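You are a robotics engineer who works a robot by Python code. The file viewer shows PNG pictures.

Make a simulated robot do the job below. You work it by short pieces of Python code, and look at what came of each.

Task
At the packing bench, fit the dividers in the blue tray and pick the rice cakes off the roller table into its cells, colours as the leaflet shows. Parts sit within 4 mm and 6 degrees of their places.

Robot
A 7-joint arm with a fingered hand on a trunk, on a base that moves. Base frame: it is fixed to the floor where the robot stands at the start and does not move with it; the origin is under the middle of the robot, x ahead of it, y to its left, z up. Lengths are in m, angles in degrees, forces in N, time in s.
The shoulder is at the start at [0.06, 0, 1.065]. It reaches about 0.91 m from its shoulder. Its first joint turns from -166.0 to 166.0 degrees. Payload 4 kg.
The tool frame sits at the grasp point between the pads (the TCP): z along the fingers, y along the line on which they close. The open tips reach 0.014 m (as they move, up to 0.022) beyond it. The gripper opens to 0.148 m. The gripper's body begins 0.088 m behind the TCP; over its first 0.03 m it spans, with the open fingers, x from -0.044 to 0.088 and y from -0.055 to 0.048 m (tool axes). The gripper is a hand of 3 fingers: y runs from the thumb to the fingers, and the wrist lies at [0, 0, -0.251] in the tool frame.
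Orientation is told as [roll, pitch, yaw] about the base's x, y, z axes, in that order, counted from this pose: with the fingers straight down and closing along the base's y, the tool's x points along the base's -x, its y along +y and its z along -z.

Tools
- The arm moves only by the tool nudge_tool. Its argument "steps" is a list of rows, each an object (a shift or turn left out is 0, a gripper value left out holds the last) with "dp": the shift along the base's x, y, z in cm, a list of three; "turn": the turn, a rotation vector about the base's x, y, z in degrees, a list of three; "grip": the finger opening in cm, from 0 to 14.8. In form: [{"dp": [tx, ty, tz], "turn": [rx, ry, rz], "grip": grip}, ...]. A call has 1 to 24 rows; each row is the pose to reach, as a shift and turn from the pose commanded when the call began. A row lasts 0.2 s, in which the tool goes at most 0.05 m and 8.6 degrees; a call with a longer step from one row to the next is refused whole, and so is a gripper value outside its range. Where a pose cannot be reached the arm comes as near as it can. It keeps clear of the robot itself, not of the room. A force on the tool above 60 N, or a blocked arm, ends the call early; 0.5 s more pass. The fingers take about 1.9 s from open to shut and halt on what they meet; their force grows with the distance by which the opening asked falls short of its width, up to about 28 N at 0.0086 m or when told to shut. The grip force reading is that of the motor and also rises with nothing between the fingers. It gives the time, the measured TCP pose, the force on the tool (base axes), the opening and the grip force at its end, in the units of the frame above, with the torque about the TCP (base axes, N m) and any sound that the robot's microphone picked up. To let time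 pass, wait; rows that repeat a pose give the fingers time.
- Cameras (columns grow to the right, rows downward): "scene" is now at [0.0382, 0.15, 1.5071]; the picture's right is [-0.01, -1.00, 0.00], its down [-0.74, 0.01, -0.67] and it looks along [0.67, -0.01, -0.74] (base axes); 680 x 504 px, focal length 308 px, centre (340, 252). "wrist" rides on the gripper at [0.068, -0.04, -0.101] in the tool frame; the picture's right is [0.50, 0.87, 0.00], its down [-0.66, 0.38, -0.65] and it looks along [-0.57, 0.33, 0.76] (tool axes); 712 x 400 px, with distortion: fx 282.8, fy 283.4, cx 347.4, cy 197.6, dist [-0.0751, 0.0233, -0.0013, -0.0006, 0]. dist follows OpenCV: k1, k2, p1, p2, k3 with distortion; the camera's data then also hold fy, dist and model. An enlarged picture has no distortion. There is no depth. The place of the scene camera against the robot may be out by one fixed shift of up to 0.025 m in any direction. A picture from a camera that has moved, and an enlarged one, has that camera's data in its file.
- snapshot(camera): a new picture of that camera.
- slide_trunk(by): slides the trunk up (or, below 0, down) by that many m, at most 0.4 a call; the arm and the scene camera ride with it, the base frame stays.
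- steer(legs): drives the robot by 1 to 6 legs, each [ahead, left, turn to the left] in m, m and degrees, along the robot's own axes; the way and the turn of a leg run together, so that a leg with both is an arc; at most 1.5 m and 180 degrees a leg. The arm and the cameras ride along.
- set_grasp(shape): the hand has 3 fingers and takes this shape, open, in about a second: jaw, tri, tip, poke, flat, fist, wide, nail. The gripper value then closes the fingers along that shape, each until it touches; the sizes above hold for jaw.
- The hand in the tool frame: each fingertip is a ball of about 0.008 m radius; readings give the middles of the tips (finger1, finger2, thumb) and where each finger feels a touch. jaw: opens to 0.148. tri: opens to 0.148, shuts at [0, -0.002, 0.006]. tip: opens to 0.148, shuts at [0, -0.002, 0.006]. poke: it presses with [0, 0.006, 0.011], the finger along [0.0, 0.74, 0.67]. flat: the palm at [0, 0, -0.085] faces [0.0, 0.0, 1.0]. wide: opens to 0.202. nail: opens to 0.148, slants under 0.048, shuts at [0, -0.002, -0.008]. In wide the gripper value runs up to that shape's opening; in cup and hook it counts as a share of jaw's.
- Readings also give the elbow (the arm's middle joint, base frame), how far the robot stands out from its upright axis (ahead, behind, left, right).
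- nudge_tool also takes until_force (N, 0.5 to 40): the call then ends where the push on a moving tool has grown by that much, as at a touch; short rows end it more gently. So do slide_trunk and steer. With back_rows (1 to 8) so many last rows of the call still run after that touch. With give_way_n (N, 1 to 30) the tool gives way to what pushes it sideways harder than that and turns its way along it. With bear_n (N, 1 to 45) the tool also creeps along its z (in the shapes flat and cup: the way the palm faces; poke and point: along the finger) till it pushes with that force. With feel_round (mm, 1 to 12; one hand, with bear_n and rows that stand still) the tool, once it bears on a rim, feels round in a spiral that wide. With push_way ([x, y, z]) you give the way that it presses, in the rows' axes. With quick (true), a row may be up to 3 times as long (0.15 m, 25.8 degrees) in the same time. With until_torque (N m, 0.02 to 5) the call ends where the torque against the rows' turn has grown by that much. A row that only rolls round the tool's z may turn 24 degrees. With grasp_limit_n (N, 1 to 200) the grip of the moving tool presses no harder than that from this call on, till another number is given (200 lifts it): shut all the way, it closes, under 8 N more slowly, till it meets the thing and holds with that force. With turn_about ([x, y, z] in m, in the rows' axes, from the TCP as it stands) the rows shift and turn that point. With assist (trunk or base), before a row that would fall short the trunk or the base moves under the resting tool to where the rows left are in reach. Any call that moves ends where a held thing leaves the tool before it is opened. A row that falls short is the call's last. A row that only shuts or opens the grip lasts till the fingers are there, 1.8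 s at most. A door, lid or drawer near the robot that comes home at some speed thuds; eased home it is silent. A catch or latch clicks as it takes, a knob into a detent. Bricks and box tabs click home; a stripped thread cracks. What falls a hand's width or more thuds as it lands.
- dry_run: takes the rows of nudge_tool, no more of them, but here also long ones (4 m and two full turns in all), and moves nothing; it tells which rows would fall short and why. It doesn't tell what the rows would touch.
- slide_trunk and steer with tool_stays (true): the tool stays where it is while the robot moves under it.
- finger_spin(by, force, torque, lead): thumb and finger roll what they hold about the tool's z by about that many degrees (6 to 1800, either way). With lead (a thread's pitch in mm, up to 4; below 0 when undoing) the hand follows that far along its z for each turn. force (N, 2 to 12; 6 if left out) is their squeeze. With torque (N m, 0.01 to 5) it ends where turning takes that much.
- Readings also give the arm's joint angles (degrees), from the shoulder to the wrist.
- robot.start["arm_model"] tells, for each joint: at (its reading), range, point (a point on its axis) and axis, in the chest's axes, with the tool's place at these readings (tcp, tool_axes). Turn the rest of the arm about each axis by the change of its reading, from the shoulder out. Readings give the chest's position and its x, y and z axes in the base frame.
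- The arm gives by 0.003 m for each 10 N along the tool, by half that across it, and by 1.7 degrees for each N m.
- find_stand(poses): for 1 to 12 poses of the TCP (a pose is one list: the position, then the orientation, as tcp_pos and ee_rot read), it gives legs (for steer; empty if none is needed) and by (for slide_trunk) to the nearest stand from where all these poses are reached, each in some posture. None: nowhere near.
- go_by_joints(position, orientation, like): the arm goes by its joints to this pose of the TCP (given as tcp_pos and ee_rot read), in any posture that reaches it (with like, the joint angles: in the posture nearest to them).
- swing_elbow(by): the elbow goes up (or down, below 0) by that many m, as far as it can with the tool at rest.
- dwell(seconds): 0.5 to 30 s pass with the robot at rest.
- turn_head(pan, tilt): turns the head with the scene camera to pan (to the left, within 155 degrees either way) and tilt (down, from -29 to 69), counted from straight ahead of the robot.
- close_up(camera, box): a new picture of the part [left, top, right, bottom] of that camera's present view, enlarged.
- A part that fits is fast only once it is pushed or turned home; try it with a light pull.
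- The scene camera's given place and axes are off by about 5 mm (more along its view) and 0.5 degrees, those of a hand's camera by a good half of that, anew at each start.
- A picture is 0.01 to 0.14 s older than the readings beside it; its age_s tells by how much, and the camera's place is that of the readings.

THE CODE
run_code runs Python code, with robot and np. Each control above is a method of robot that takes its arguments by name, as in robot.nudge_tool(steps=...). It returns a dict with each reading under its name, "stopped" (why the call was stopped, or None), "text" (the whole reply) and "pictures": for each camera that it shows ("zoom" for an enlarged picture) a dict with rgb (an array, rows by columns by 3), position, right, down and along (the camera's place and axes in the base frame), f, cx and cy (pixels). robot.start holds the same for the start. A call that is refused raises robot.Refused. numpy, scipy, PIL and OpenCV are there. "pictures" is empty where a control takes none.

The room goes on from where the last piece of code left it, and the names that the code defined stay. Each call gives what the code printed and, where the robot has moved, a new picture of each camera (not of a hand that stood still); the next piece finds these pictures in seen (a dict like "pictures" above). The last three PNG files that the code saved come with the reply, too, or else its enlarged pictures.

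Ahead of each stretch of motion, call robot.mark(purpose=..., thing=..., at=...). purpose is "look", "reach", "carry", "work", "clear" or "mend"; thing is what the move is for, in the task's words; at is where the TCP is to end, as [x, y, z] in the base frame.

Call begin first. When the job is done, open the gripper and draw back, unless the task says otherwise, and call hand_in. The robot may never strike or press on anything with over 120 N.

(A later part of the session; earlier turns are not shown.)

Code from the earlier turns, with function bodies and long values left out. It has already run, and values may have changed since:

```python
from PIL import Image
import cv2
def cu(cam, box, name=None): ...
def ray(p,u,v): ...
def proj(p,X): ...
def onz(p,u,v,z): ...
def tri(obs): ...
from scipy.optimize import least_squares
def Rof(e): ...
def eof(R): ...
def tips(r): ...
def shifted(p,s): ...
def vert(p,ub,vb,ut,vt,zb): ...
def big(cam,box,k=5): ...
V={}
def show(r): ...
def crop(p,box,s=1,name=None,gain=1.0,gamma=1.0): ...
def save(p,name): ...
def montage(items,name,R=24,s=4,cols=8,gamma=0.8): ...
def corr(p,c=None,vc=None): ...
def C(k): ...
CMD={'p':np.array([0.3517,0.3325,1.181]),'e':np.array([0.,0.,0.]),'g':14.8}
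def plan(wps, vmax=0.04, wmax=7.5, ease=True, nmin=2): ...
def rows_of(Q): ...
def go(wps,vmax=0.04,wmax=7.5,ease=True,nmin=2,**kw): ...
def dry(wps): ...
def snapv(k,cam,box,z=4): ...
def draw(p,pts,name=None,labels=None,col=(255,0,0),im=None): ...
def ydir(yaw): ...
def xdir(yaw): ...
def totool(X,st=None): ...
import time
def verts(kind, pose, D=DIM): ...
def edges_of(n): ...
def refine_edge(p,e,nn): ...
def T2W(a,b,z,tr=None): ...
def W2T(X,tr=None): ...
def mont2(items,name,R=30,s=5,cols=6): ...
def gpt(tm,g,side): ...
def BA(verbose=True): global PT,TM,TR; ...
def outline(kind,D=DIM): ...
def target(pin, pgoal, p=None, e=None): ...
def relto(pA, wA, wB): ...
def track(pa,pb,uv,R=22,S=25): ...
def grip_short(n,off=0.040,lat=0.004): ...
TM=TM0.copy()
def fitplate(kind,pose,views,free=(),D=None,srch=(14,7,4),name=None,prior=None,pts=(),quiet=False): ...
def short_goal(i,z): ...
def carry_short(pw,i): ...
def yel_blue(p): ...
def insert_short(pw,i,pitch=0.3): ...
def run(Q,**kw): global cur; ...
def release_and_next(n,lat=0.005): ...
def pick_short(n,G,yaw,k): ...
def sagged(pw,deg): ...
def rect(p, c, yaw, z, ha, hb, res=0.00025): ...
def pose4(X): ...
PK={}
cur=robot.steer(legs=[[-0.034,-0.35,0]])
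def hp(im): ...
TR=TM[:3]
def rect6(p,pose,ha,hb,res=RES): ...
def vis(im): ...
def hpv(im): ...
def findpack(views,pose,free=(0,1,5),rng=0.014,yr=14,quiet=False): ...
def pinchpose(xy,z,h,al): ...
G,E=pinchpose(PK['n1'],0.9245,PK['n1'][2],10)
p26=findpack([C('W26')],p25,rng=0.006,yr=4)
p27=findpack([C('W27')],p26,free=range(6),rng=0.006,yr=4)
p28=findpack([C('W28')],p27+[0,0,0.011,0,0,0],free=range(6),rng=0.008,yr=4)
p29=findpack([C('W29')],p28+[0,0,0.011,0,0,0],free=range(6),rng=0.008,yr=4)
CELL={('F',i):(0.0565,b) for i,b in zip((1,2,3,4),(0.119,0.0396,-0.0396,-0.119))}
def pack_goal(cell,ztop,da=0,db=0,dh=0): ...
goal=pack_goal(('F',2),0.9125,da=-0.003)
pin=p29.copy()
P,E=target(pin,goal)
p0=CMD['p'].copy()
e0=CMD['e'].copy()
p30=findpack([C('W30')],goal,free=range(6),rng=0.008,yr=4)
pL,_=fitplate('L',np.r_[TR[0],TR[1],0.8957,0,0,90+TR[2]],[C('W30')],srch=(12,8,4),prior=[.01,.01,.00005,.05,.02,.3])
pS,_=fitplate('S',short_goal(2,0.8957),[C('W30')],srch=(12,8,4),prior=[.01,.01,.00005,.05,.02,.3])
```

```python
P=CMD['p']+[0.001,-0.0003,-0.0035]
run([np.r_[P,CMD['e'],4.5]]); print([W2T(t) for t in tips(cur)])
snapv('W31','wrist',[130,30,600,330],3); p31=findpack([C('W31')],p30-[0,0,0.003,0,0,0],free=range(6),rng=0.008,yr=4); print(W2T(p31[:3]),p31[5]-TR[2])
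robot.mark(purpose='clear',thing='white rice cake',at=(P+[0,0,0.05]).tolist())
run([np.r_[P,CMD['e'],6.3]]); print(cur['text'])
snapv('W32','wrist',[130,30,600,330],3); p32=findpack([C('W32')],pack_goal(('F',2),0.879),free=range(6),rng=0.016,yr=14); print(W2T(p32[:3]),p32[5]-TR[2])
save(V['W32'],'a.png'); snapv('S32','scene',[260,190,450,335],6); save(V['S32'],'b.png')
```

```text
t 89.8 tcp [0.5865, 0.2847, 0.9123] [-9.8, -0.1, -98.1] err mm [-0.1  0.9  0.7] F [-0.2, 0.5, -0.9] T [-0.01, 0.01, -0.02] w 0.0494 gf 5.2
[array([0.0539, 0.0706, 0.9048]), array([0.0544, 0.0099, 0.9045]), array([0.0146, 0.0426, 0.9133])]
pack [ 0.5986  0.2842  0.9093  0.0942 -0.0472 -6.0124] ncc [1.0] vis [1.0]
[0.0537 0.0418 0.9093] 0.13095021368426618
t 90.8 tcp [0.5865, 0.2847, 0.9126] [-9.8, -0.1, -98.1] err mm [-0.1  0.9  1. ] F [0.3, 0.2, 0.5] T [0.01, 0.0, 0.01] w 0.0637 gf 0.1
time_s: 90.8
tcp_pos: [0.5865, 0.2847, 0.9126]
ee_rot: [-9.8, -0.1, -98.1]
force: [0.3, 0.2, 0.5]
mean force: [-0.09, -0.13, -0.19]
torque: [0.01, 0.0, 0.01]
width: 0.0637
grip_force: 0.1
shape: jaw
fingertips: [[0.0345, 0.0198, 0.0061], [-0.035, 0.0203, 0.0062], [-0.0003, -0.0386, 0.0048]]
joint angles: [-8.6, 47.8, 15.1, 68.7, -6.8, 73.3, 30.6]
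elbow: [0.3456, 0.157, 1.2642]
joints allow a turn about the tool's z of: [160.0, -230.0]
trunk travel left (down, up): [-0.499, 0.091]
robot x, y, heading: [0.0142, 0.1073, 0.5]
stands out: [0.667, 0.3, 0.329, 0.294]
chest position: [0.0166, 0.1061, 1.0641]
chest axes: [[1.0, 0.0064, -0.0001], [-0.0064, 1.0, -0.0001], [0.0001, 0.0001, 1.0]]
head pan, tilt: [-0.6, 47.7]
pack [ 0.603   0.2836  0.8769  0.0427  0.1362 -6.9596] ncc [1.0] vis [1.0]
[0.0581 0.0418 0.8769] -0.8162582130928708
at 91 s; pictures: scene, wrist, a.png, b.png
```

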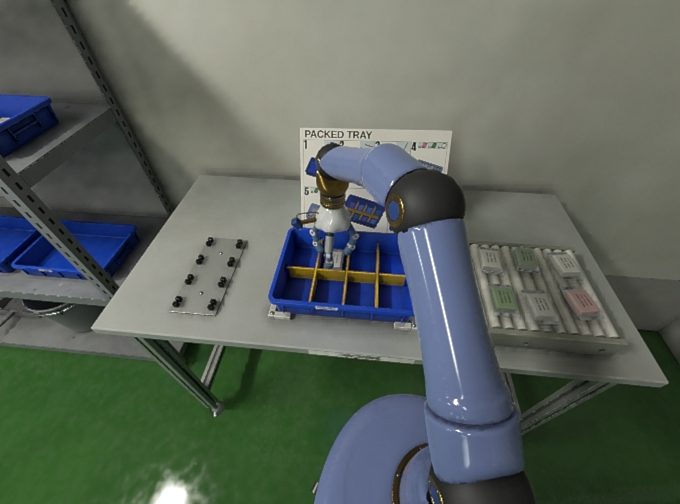

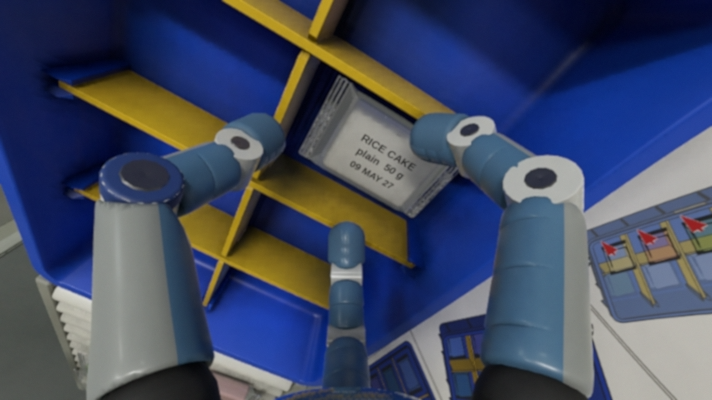

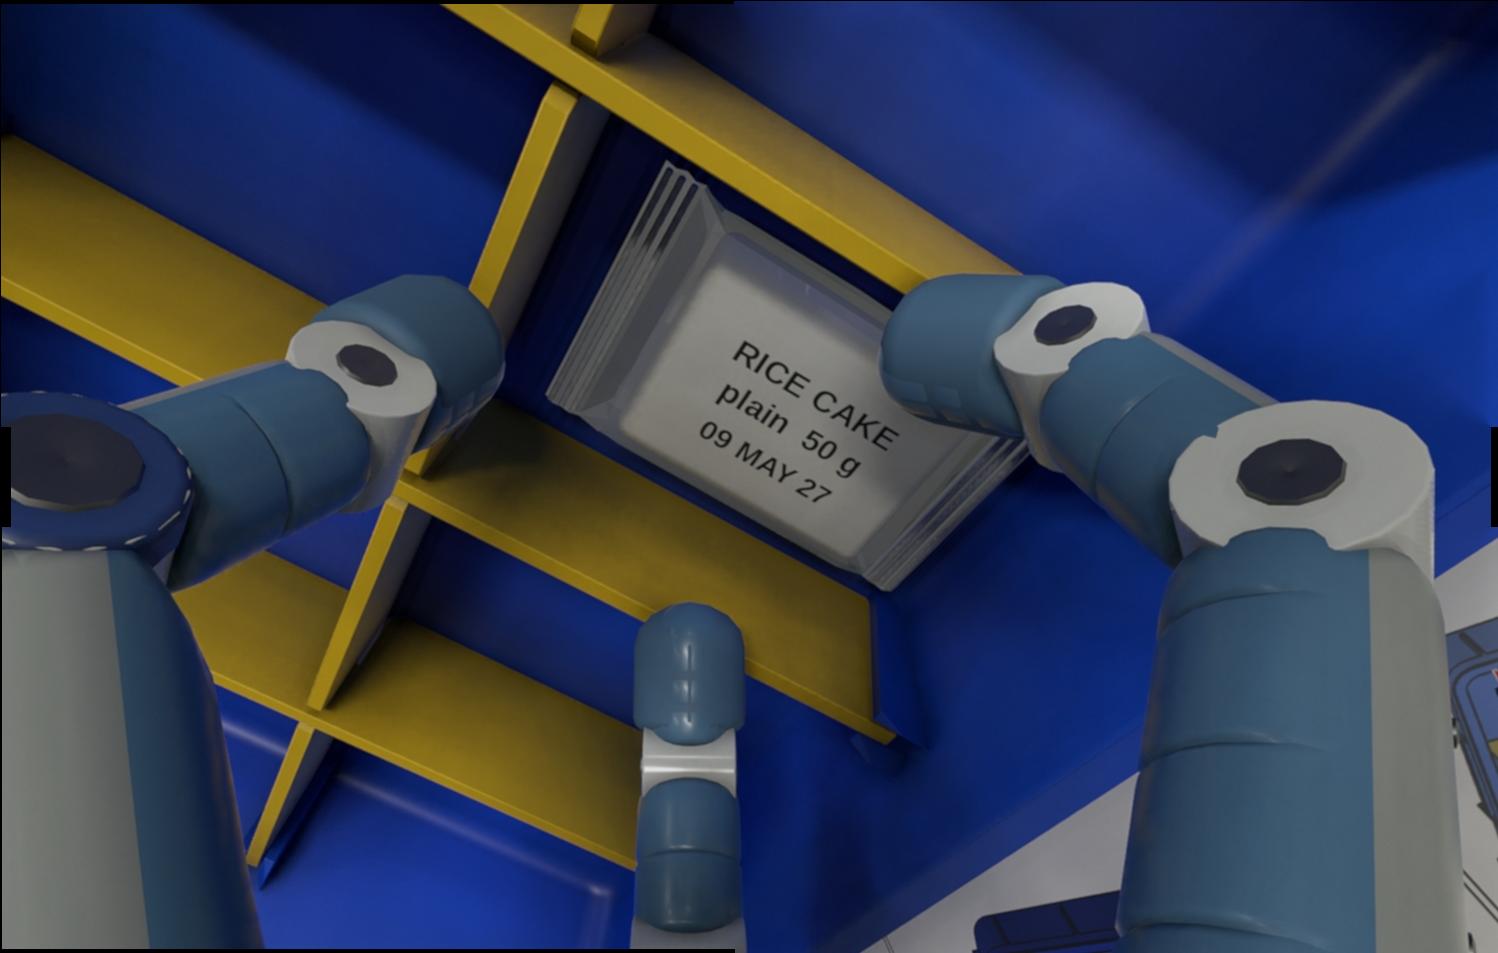

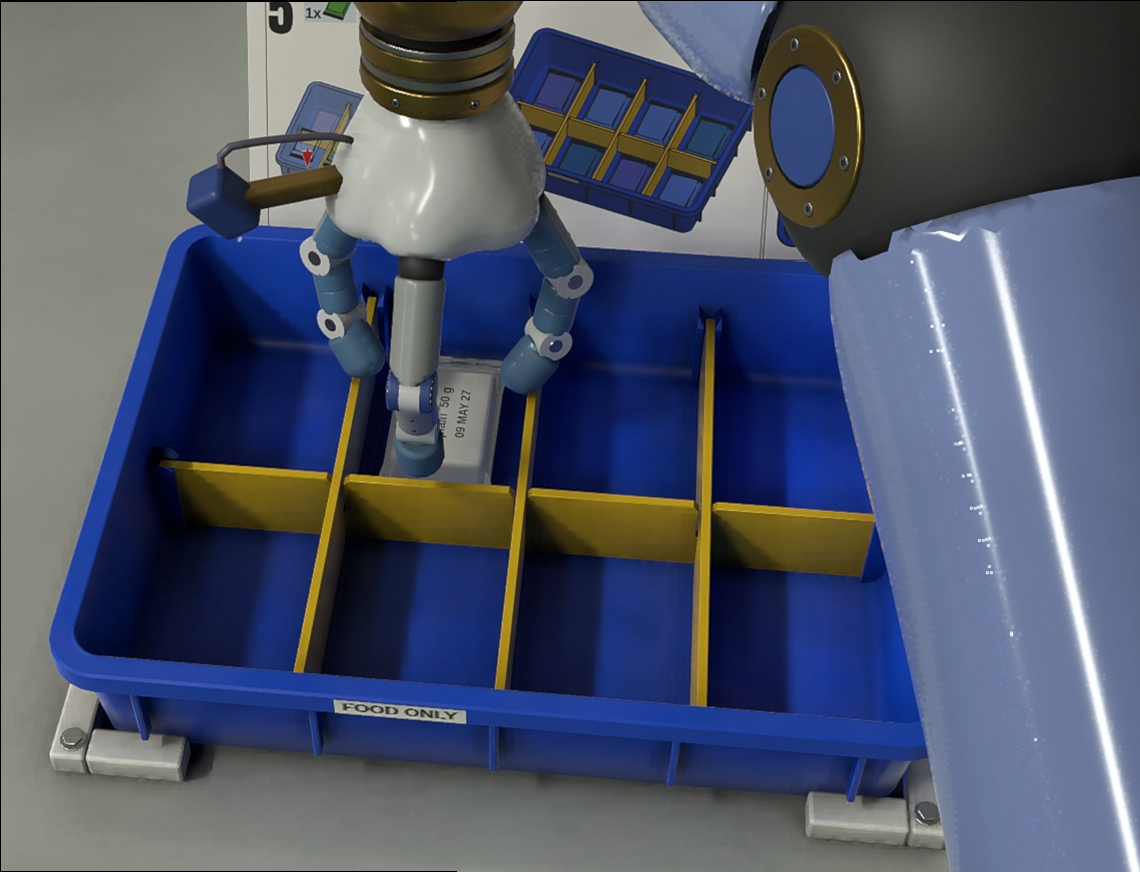

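```python
yel=yel_blue
def grid(view,which=(1,2,3)):
    out=[]
    pL,_=fitplate('L',np.r_[TR[0],TR[1],0.8957,0,0,90+TR[2]],[view],srch=(12,7,4),prior=[.01,.01,.00002,.02,.01,.05],quiet=True); out.append(W2T(pL[:3])[0])
    for i in which:
        pS,_=fitplate('S',short_goal(i,0.8957),[view],srch=(12,7,4),prior=[.01,.01,.00002,.02,.01,.05],quiet=True); out.append(W2T(pS[:3])[1]-TM[5]*(2-i))
    return np.round(np.array(out)*1000,1)
for k in ('W30','W31','W32','S32','S24t'): print(k,grid(C(k)))
def report(k,cell,z=0.8775):
    p=findpack([C(k)],pack_goal(cell,z),rng=0.012,yr=8,quiet=False); t=W2T(p[:3]); print(cell,k,'off mm',np.round((t[:2]-CELL[cell])*1000,1),'deg',round(p[5]-TR[2],1)); return p
for z in (0.8765,0.8785):
    report('W32',('F',2),z); report('S32',('F',2),z)
```

```text
W30 [-0.7  0.9 -0.2 -0.9]
W31 [-0.7  2.2  0.8  0.4]
W32 [-0.6  1.   0.9  0.5]
S32 [-0.6  0.9  1.6 -0.4]
S24t [-0.6  0.8 -0.4 -0.5]
pack [ 0.603   0.2835  0.8765  0.      0.     -6.9354] ncc [1.0] vis [1.0]
('F', 2) W32 off mm [1.7 2. ] deg -0.8
pack [ 0.6024  0.2822  0.8765  0.      0.     -7.3223] ncc [0.84] vis [0.57]
('F', 2) S32 off mm [1.2 0.7] deg -1.2
pack [ 0.6027  0.2845  0.8785  0.      0.     -6.9448] ncc [0.97] vis [1.0]
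('F', 2) W32 off mm [1.2 3. ] deg -0.8
pack [ 0.6007  0.2822  0.8785  0.      0.     -7.2948] ncc [0.83] vis [0.57]
('F', 2) S32 off mm [-0.5  0.5] deg -1.2
at 91 s; pictures: none, as the robot has not moved
```

```python
def lineres(x,obs):
    res=[]
    for v,uv,kind,sg in obs:
        t=W2T(onz(C(v),*uv,x[2])); res.append(sg*t[1]-x[1] if kind=='b' else sg*t[0]-x[0])
    return np.array(res)*1000
obs=[('S24t',(79,622),'b',1),('S24t',(170,310),'b',1),('S12',(131,630),'b',1),('S12',(99,300),'b',1),('S12',(1040,700),'b',-1),('S24t',(930,690),'b',-1),('S24t',(400,679),'a',-1),('S12',(400,683),'a',-1),('W22',(1440,590),'b',1)]
rr=least_squares(lineres,[0.117,0.165,0.922],args=(obs,),x_scale=1e-3,loss='soft_l1'); print(rr.x,rr.fun)
ims=[]
for v in ('S24t','S12','S0'):
    im=rect(C(v),T2W(0,0.15,0)[:2],TR[2],rr.x[2],0.135,0.035,0.0004).copy(); u=int((0.185-rr.x[1])/0.0004); cv2.line(im,(u,0),(u,150),(255,0,0),1); cv2.line(im,(u,500),(u,560),(255,0,0),1); ims.append(im)
    im=rect(C(v),T2W(0,-0.15,0)[:2],TR[2],rr.x[2],0.135,0.035,0.0004).copy(); u=int((rr.x[1]-0.115)/0.0004); cv2.line(im,(u,0),(u,150),(255,0,0),1); cv2.line(im,(u,500),(u,560),(255,0,0),1); ims.append(im)
Image.fromarray(np.hstack(ims)).save('a.png')
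for al in (10,14):
    G,E=pinchpose(T2W(0.052,0.119,0),0.965,TR[2],al); print(al,robot.dry_run(steps=rows_of([np.r_[G,E+[0,6,0],6.3],np.r_[G-[0,0,0.045],E+[0,6,0],6.3],np.r_[G,E-[0,6,0],6.3]]))['text'])
```

```text
[0.1176 0.1645 0.9219] [-0.6088  0.4047  0.5487  0.4243 -1.888  -1.4108 -0.5256  0.5256  4.1962]
10 every row is in reach
fingertips at the last pose, as now bent (base frame): [[0.611, 0.394, 0.962], [0.604, 0.326, 0.969], [0.55, 0.367, 0.976]]
14 every row is in reach
fingertips at the last pose, as now bent (base frame): [[0.611, 0.393, 0.962], [0.604, 0.326, 0.969], [0.55, 0.367, 0.979]]
at 91 s; pictures: scene, wrist, a.png
```

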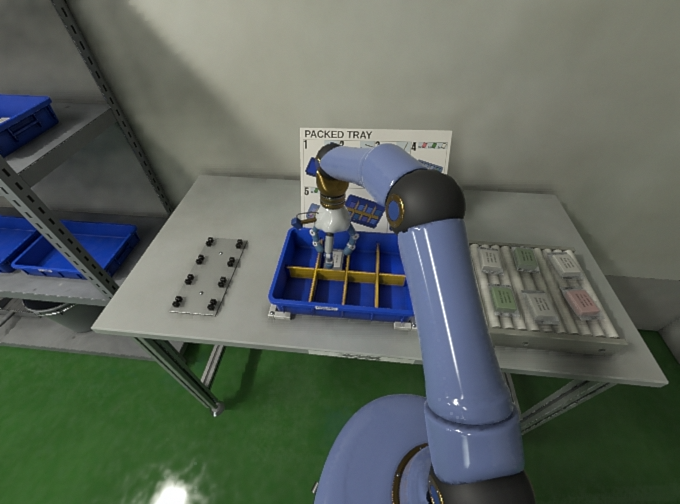

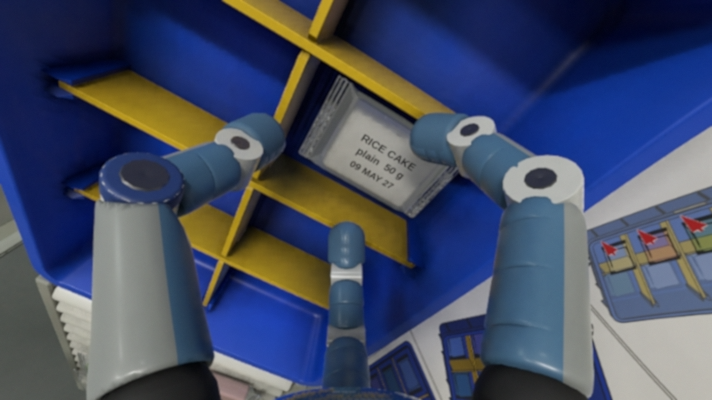

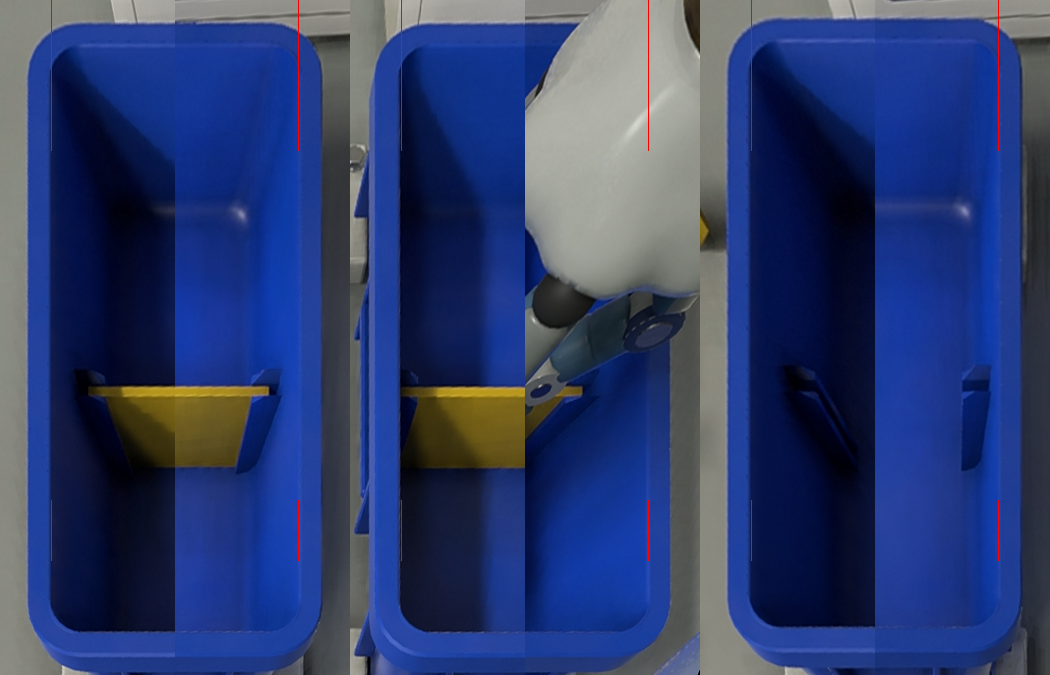

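```python
K=[40]
def wv(box=[130,30,600,330]):
    K[0]+=1; k='W%d'%K[0]; snapv(k,'wrist',box,3); return k
NAME={'n1':'white','n2':'green','n3':'white','n4':'pink','f1':'pink','f2':'white','f3':'green','f4':'white'}
def reach_pack(n,al=13,zt=0.926,w=7.0,db=0.0):
    h=PK[n][2]; xy=PK[n][:2]+db*np.array([-np.sin(np.radians(h)),np.cos(np.radians(h))])
    G,E=pinchpose(xy,zt,h,al); p0=CMD['p'].copy(); e0=CMD['e'].copy(); d=(G-p0)[:2]; d/=np.linalg.norm(d)
    robot.mark(purpose='reach',thing=NAME[n]+' rice cake',at=G.tolist())
    wp=[([p0[0],p0[1],max(p0[2]+0.02,0.942)],e0,None),([p0[0]+0.04*d[0],p0[1]+0.04*d[1],0.972],e0*0.85+E*0.15,w),([G[0]-0.04*d[0],G[1]-0.04*d[1],0.982],E,w),([G[0],G[1],0.962],E,w)]
    Q=plan(wp,vmax=0.045); Q=np.vstack([Q]+[np.r_[G[0],G[1],G[2]+dz,E,w] for dz in (0.018,0.008,0.002,0)]); print(len(Q))
    run(Q); k=wv(); save(V[k],'a.png')
    p=findpack([C(k)],[*PK[n][:2],0.9318,0,0,h],rng=0.008,yr=4); T=tips(cur); c,s=np.cos(np.radians(h)),np.sin(np.radians(h))
    print('tips rel. pack (along,left,z)',[np.round(np.array([c*(t[0]-p[0])+s*(t[1]-p[1]),-s*(t[0]-p[0])+c*(t[1]-p[1]),t[2]-p[2]])*1000,1) for t in T],cur.get('touch'))
    return G,E,p
G,E,pk=reach_pack('n4')
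```

```text
20
t 95.2 tcp [0.408, -0.2823, 0.936] [-13.1, 0.0, -87.2] err mm [ 0.2 -0.1  0.1] F [1.3, 0.1, -0.1] T [0.02, 0.02, 0.01] w 0.0703 gf 0.0
pack [ 0.4261 -0.2831  0.9318  0.      0.      2.8389] ncc [0.98] vis [1.0]
tips rel. pack (along,left,z) [array([ 1.4, 38.6, -6.3]), array([  1. , -35. ,  -6.9]), array([-61.2,   2. ,   8. ])] None
at 95 s; pictures: scene, wrist, a.png
```

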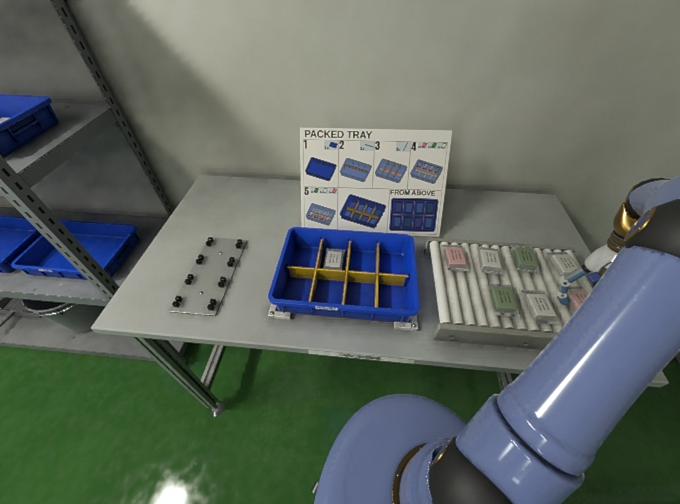

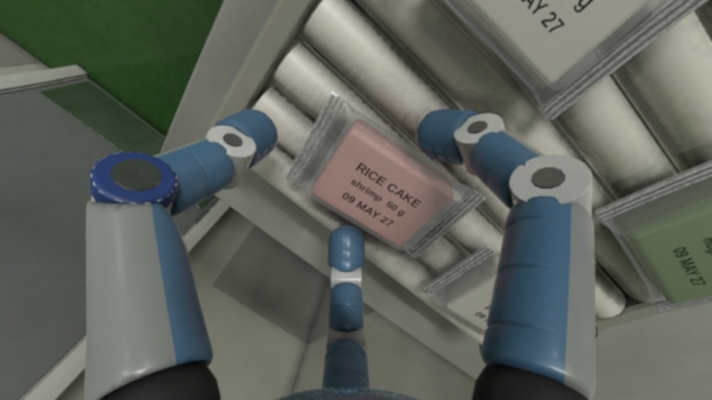

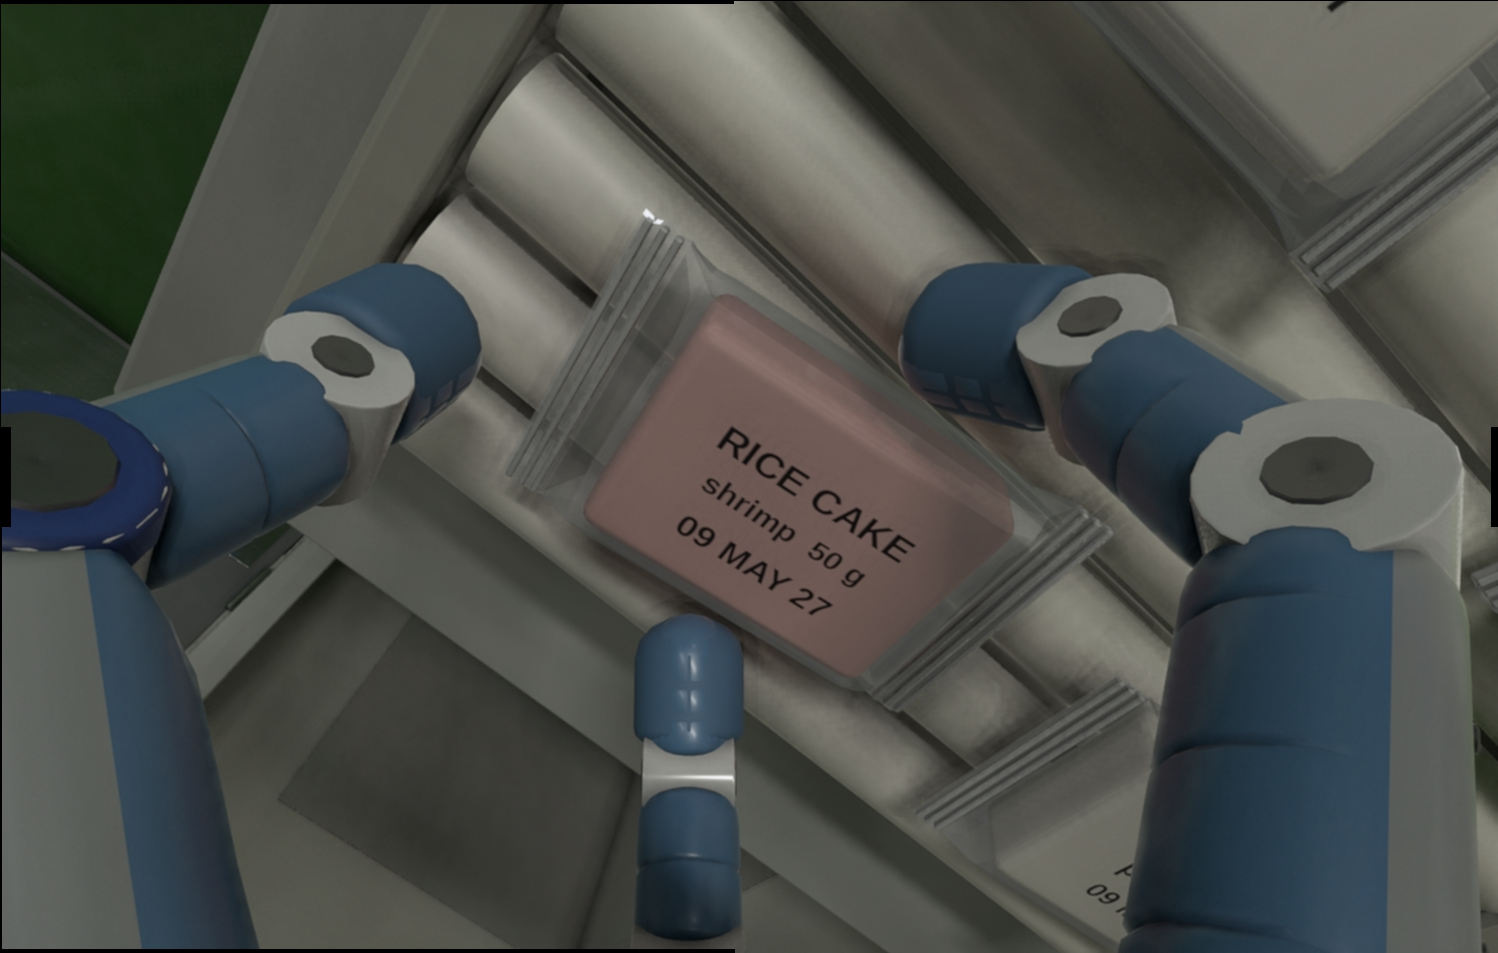

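```python
def close_pack(pk,w=4.4):
    run([np.r_[CMD['p'],CMD['e'],w]],grasp_limit_n=10); print(cur['fingertips'],cur.get('touch'))
    time.sleep(0.6); robot.snapshot(camera='wrist')
    k=wv(); save(V[k],'a.png'); p=findpack([C(k)],pk,free=range(6),rng=0.008,yr=4); print('in tool',totool(p[:3])); return p
pin=close_pack(pk)
```

```text
t 100.4 tcp [0.4079, -0.2822, 0.936] [-13.1, 0.0, -87.2] err mm [0.1 0.  0.1] F [-0.6, 0.0, -0.9] T [-0.01, 0.0, 0.0] w 0.0516 gf 10.1
[[0.0303, 0.0138, 0.0042], [-0.0311, 0.0132, 0.0052], [-0.0001, -0.0265, 0.0028]] [[0.0243, 0.014, 0.0073], [-0.0251, 0.0128, 0.0066], None]
pack [ 0.4207 -0.2828  0.9344 -0.2196  3.0895  2.8762] ncc [1.0] vis [1.0]
in tool [[-0.0012  0.0128 -0.0013]]
at 102 s; pictures: scene, wrist, a.png
```

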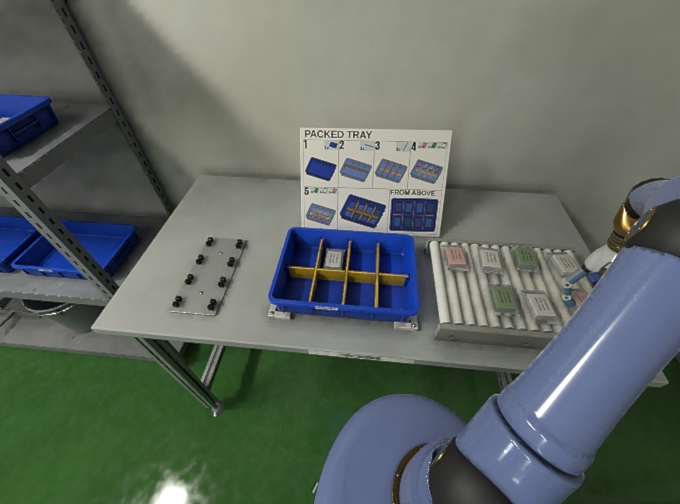

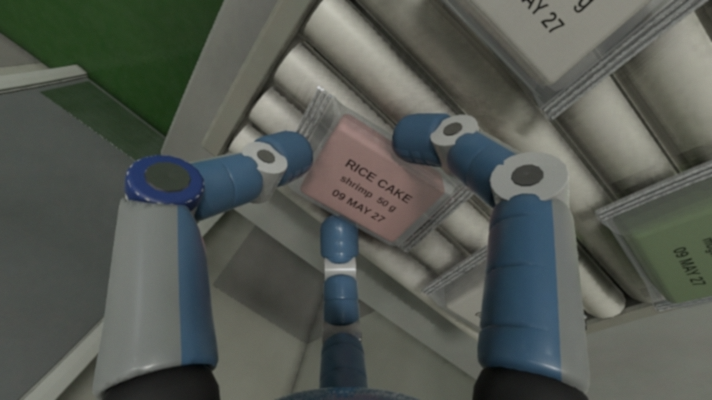

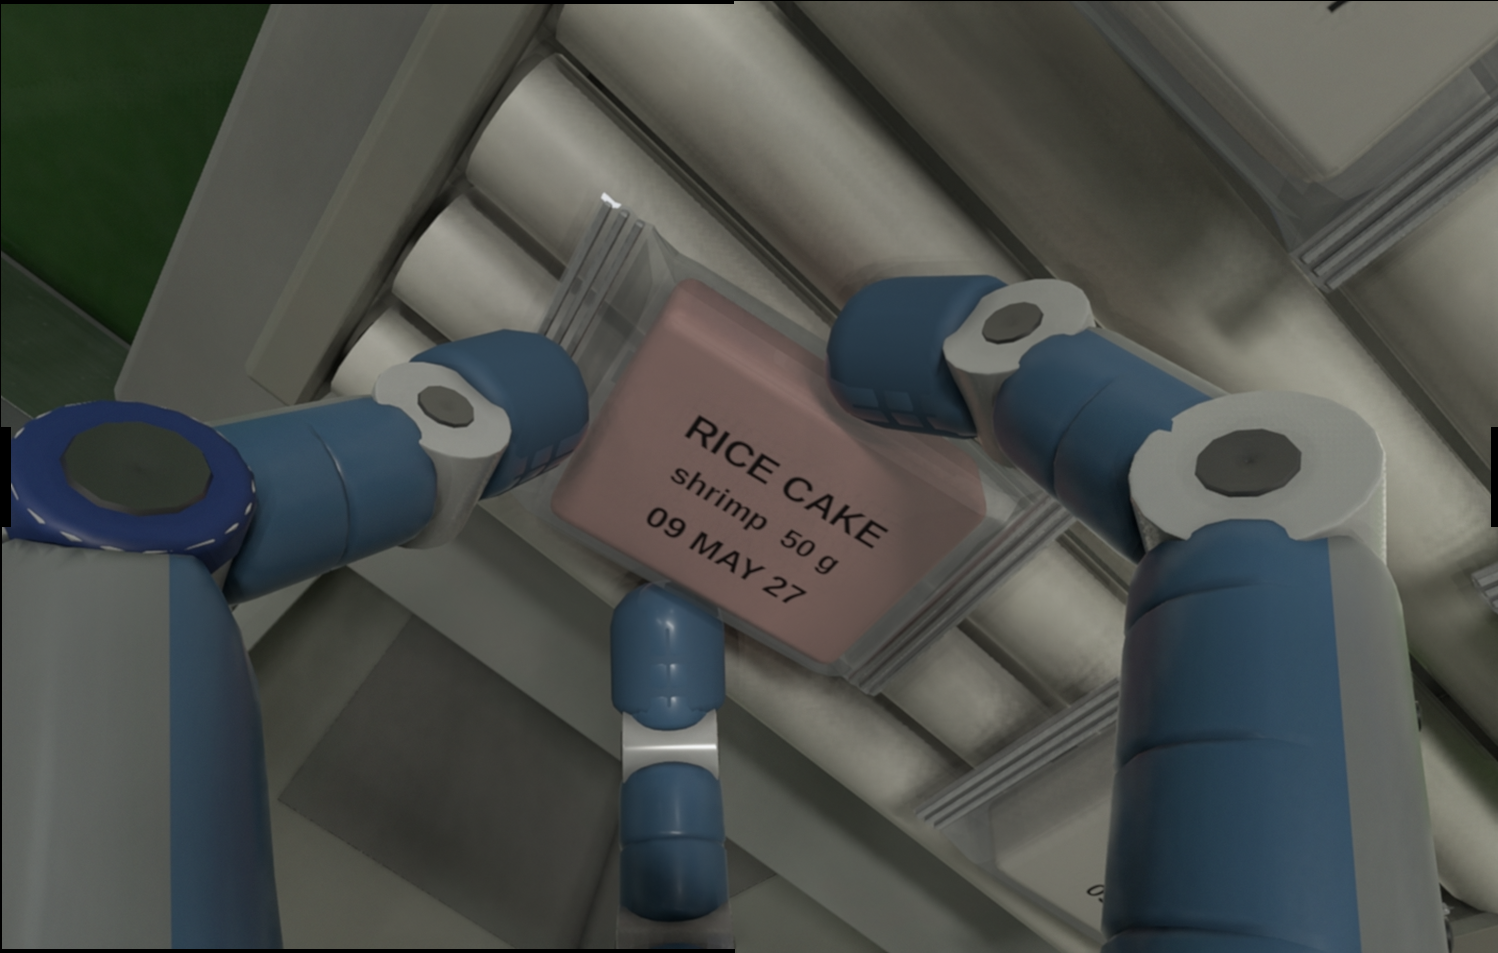

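```python
def carry_pack(pin,cell,name,da=-0.005,ztop=None,roll=None,db=None):
    corner=cell[1] in (1,4); sg=1 if cell[1]==1 else -1
    goal=pack_goal(cell,ztop or (0.922 if corner else 0.9105),da=da,db=(-0.0015*sg if corner else 0) if db is None else db); goal[3]=(6*sg if corner else 0) if roll is None else roll
    P,E=target(pin,goal,p=0.5*(CMD['p']+np.array(cur['tcp_pos']))); print(P,E)
    robot.mark(purpose='carry',thing=name+' rice cake',at=P.tolist())
    p0=CMD['p'].copy(); e0=CMD['e'].copy(); d=(P-p0)[:2]; d/=np.linalg.norm(d)
    wp=[(p0+[0,0,0.022],e0,None),([p0[0]+0.045*d[0],p0[1]+0.045*d[1],0.982],e0*0.85+E*0.15,None),([P[0]-0.03*d[0],P[1]-0.03*d[1],0.975],E,None),([P[0],P[1],0.952],E,None)]
    Q=plan(wp,vmax=0.04); g=CMD['g']; Q=np.vstack([Q]+[np.r_[P[0],P[1],P[2]+f*(0.952-P[2]),E,g] for f in (0.65,0.3,0.08,0)]); print(len(Q))
    run(Q); return goal,look_pack(goal,cell)
def look_pack(goal,cell):
    print(cur.get('touch'),[W2T(t) for t in tips(cur)])
    k=wv(); save(V[k],'a.png'); p=findpack([C(k)],goal,free=range(6),rng=0.008,yr=4); g=grid(C(k))
    print('in tool',totool(p[:3]),'off goal mm',np.round((W2T(p[:3])-W2T(goal[:3]))*1000,1),np.round(p[3:]-goal[3:],1),'grid',g); return p
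goal,ph=carry_pack(pin,('F',1),'pink')
snapv('S41','scene',[260,190,450,335],6); save(V['S41'],'b.png')
```

```text
[0.5919 0.3621 0.923 ] [ -9.9134   6.221  -96.1696]
24
t 107.3 tcp [0.5939, 0.3638, 0.9214] [-9.8, 6.0, -96.1] err mm [ 2.   1.7 -1.6] F [0.0, 0.4, -0.8] T [0.01, 0.02, -0.02] w 0.0513 gf 10.3
[[0.025, 0.0134, 0.0076], [-0.0251, 0.014, 0.0079], None] [array([0.0533, 0.1513, 0.9181]), array([0.0534, 0.0921, 0.9119]), array([0.0139, 0.1202, 0.9231])]
pack [ 0.6055  0.3622  0.9196  5.7572 -0.1917 -6.0898] ncc [1.0] vis [1.0]
in tool [[-0.0006  0.0118 -0.0003]] off goal mm [ 0.7  2.6 -2.4] [-0.2 -0.2  0.1] grid [-0.5  0.2 -1.5 -1.6]
at 110 s; pictures: scene, wrist, a.png, b.png
```

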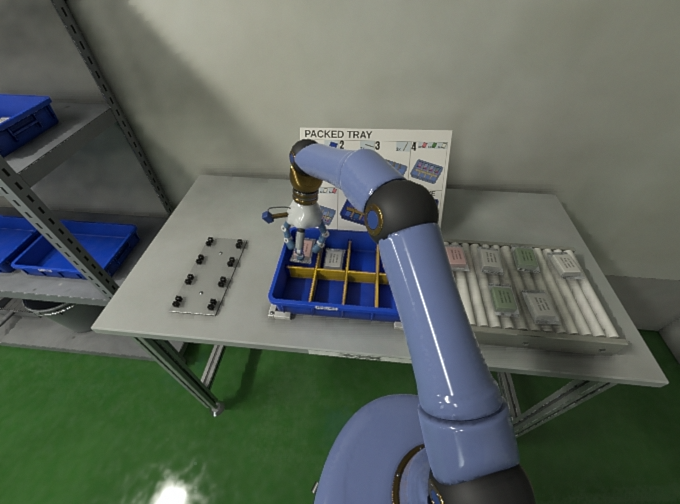

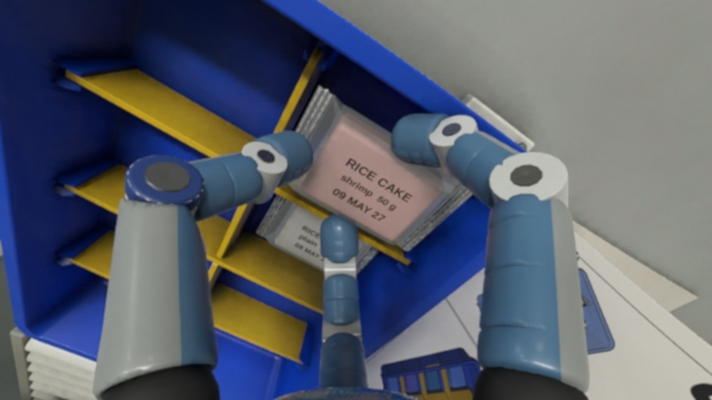

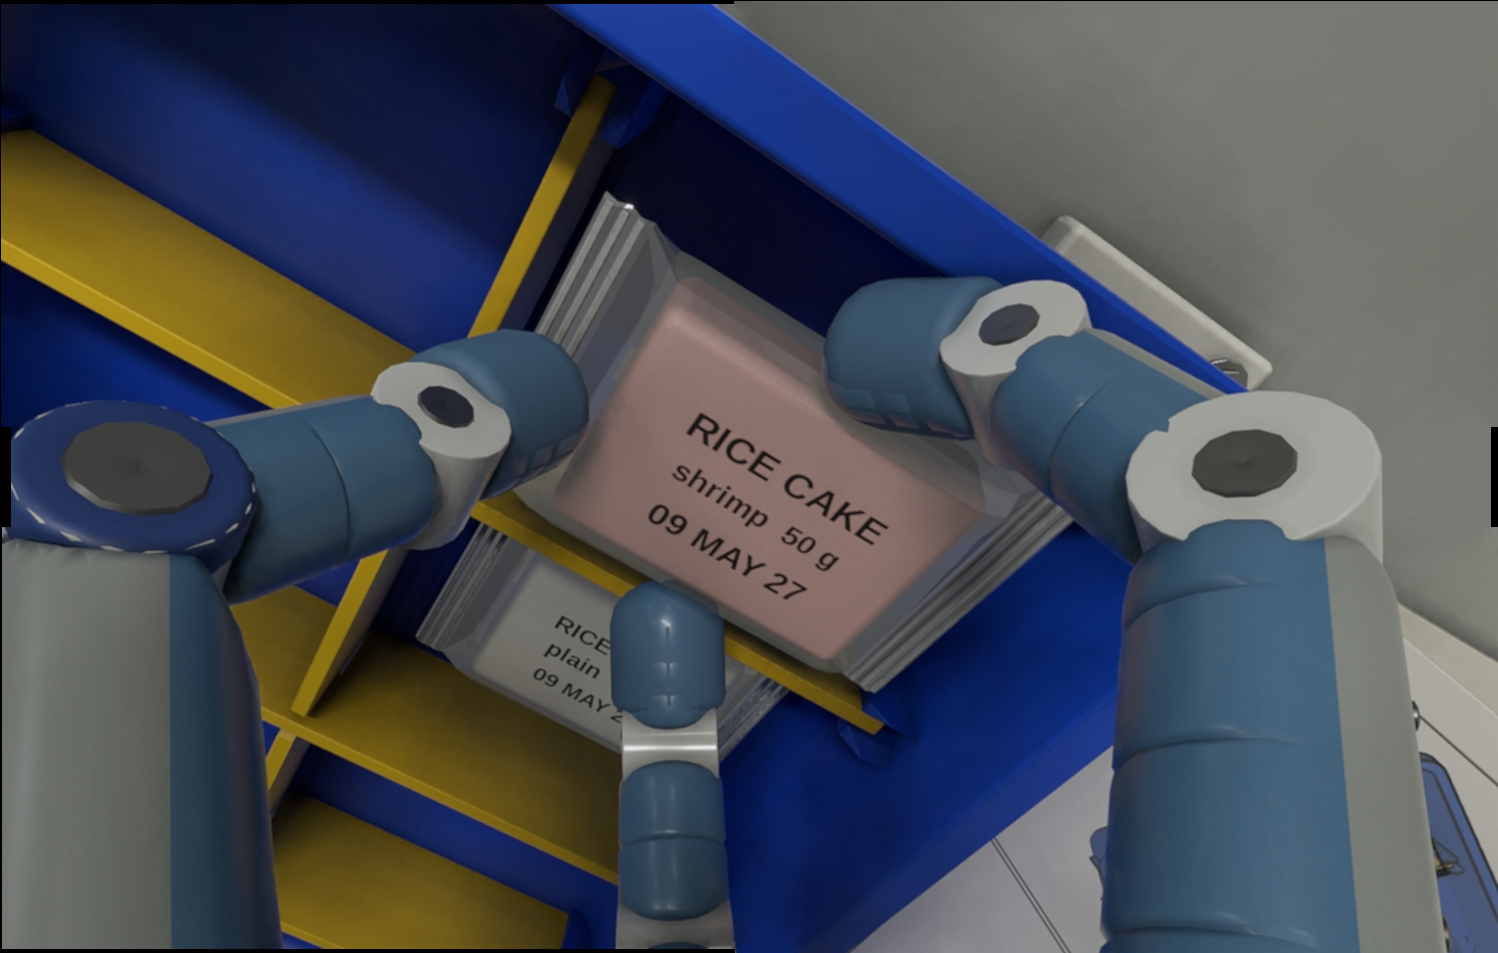

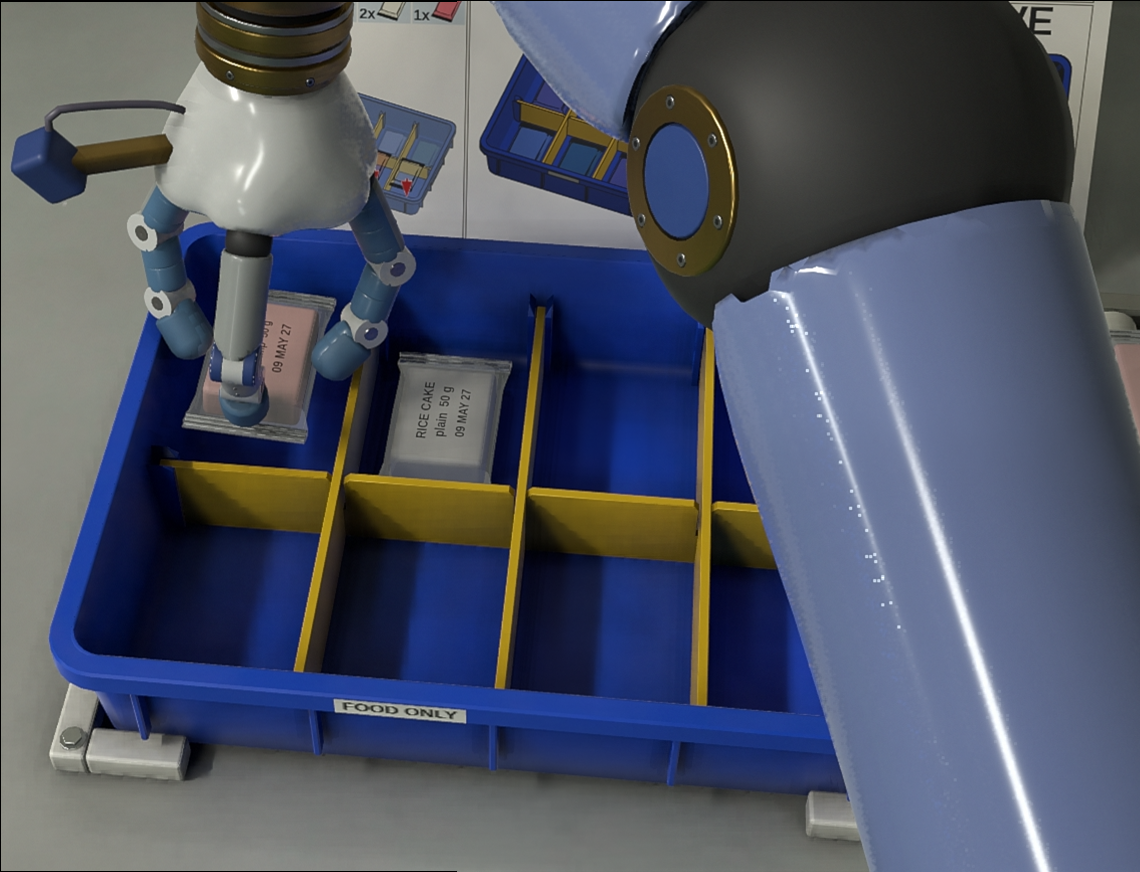

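```python
def nudge_t(da,db,dz):
    d=T2W(da,db,0)-T2W(0,0,0); run([np.r_[CMD['p']+d+[0,0,dz],CMD['e'],CMD['g']]])
nudge_t(-0.0005,-0.0025,0.0008); ph=look_pack(goal,('F',1))
```

```text
t 112.8 tcp [0.5924, 0.3606, 0.9239] [-9.8, 6.0, -96.1] err mm [1.3 0.9 0.1] F [0.4, -0.2, -1.1] T [0.01, 0.0, -0.02] w 0.0513 gf 9.8
[[0.0253, 0.0127, 0.0061], [-0.0257, 0.0143, 0.0082], None] [array([0.0522, 0.148 , 0.9206]), array([0.0522, 0.0887, 0.9144]), array([0.0127, 0.1169, 0.9256])]
pack [ 0.6055  0.3581  0.9224  5.7489 -0.3277 -6.1346] ncc [1.0] vis [1.0]
in tool [[-0.0012  0.0133 -0.0009]] off goal mm [ 1.1 -1.4  0.4] [-0.3 -0.3  0. ] grid [ 0.6 -1.7 -3.4 -4. ]
at 114 s; pictures: scene, wrist, a.png
```

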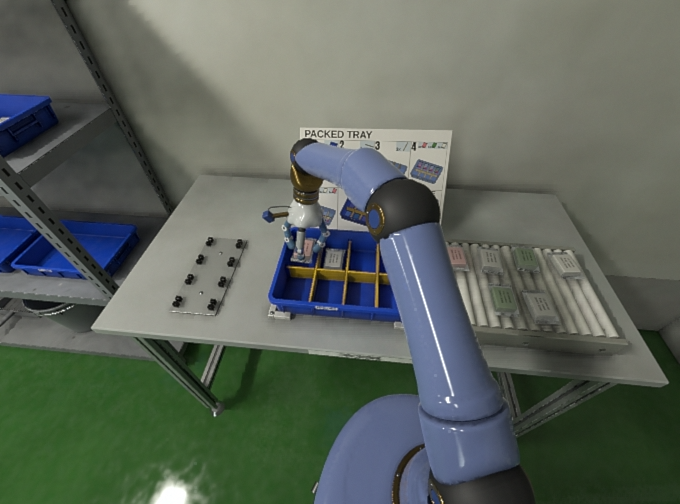

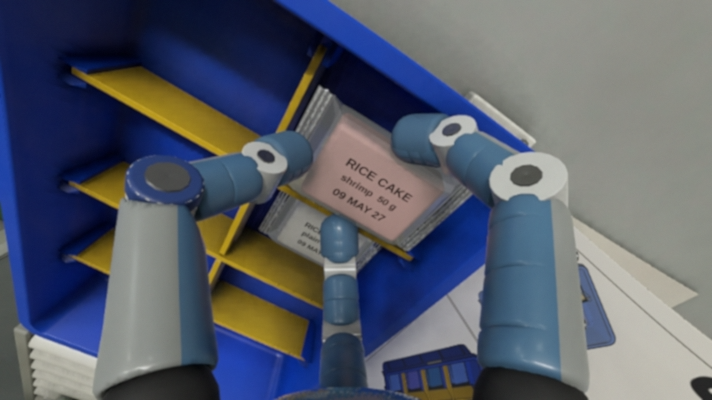

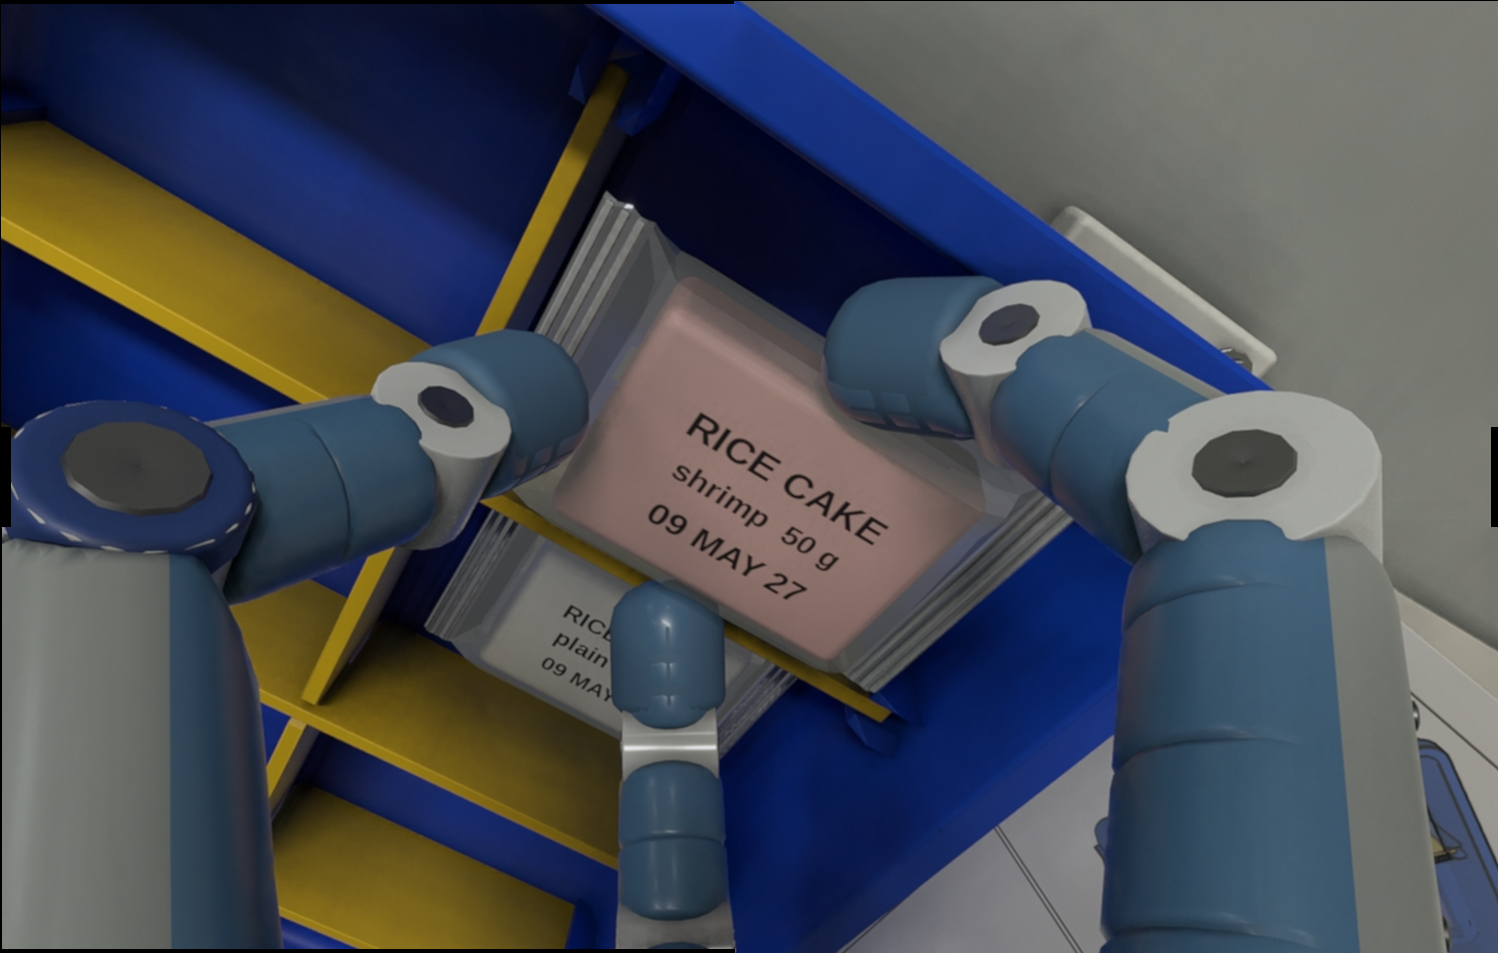

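```python
GRID0=np.array([-0.6,0.8,-0.4,-0.5])
def release(cell,name,w=6.0):
    robot.mark(purpose='clear',thing=name+' rice cake',at=(CMD['p']+[0,0,0.04]).tolist())
    run([np.r_[CMD['p'],CMD['e'],w]]); print(cur['fingertips'],cur.get('touch'),[l for l in cur['text'].split('\n') if 'sound' in l or 'thud' in l or 'hear' in l])
    time.sleep(0.5); robot.snapshot(camera='wrist')
    k=wv(); save(V[k],'a.png'); p=findpack([C(k)],pack_goal(cell,0.877),free=range(6),rng=0.014,yr=10); g=grid(C(k))
    print('landed off mm',np.round((W2T(p[:3])[:2]-CELL[cell])*1000,1),'z',p[2].round(4),'deg',np.round(p[3:]-[0,0,TR[2]],1),'grid',g-GRID0)
    ks='S%d'%K[0]; snapv(ks,'scene',[260,190,450,335],6); save(V[ks],'b.png'); return p
pl=release(('F',1),'pink')
```

```text
t 114.6 tcp [0.5925, 0.3608, 0.9239] [-9.8, 6.0, -96.1] err mm [1.4 1.1 0.1] F [0.0, -0.7, 0.3] T [0.01, -0.02, 0.01] w 0.0604 gf 0.1
[[0.0325, 0.0202, 0.0057], [-0.0329, 0.0181, 0.0057], [-0.0004, -0.0376, 0.0055]] None []
pack [ 0.6108  0.3602  0.877  -0.0228  0.0459 -5.9626] ncc [0.99] vis [0.96]
landed off mm [ 1.2 -0.2] z 0.877 deg [-0.   0.   0.2] grid [ 1.3 -2.4 -2.9 -3.2]
at 115 s; pictures: scene, wrist, a.png, b.png
```

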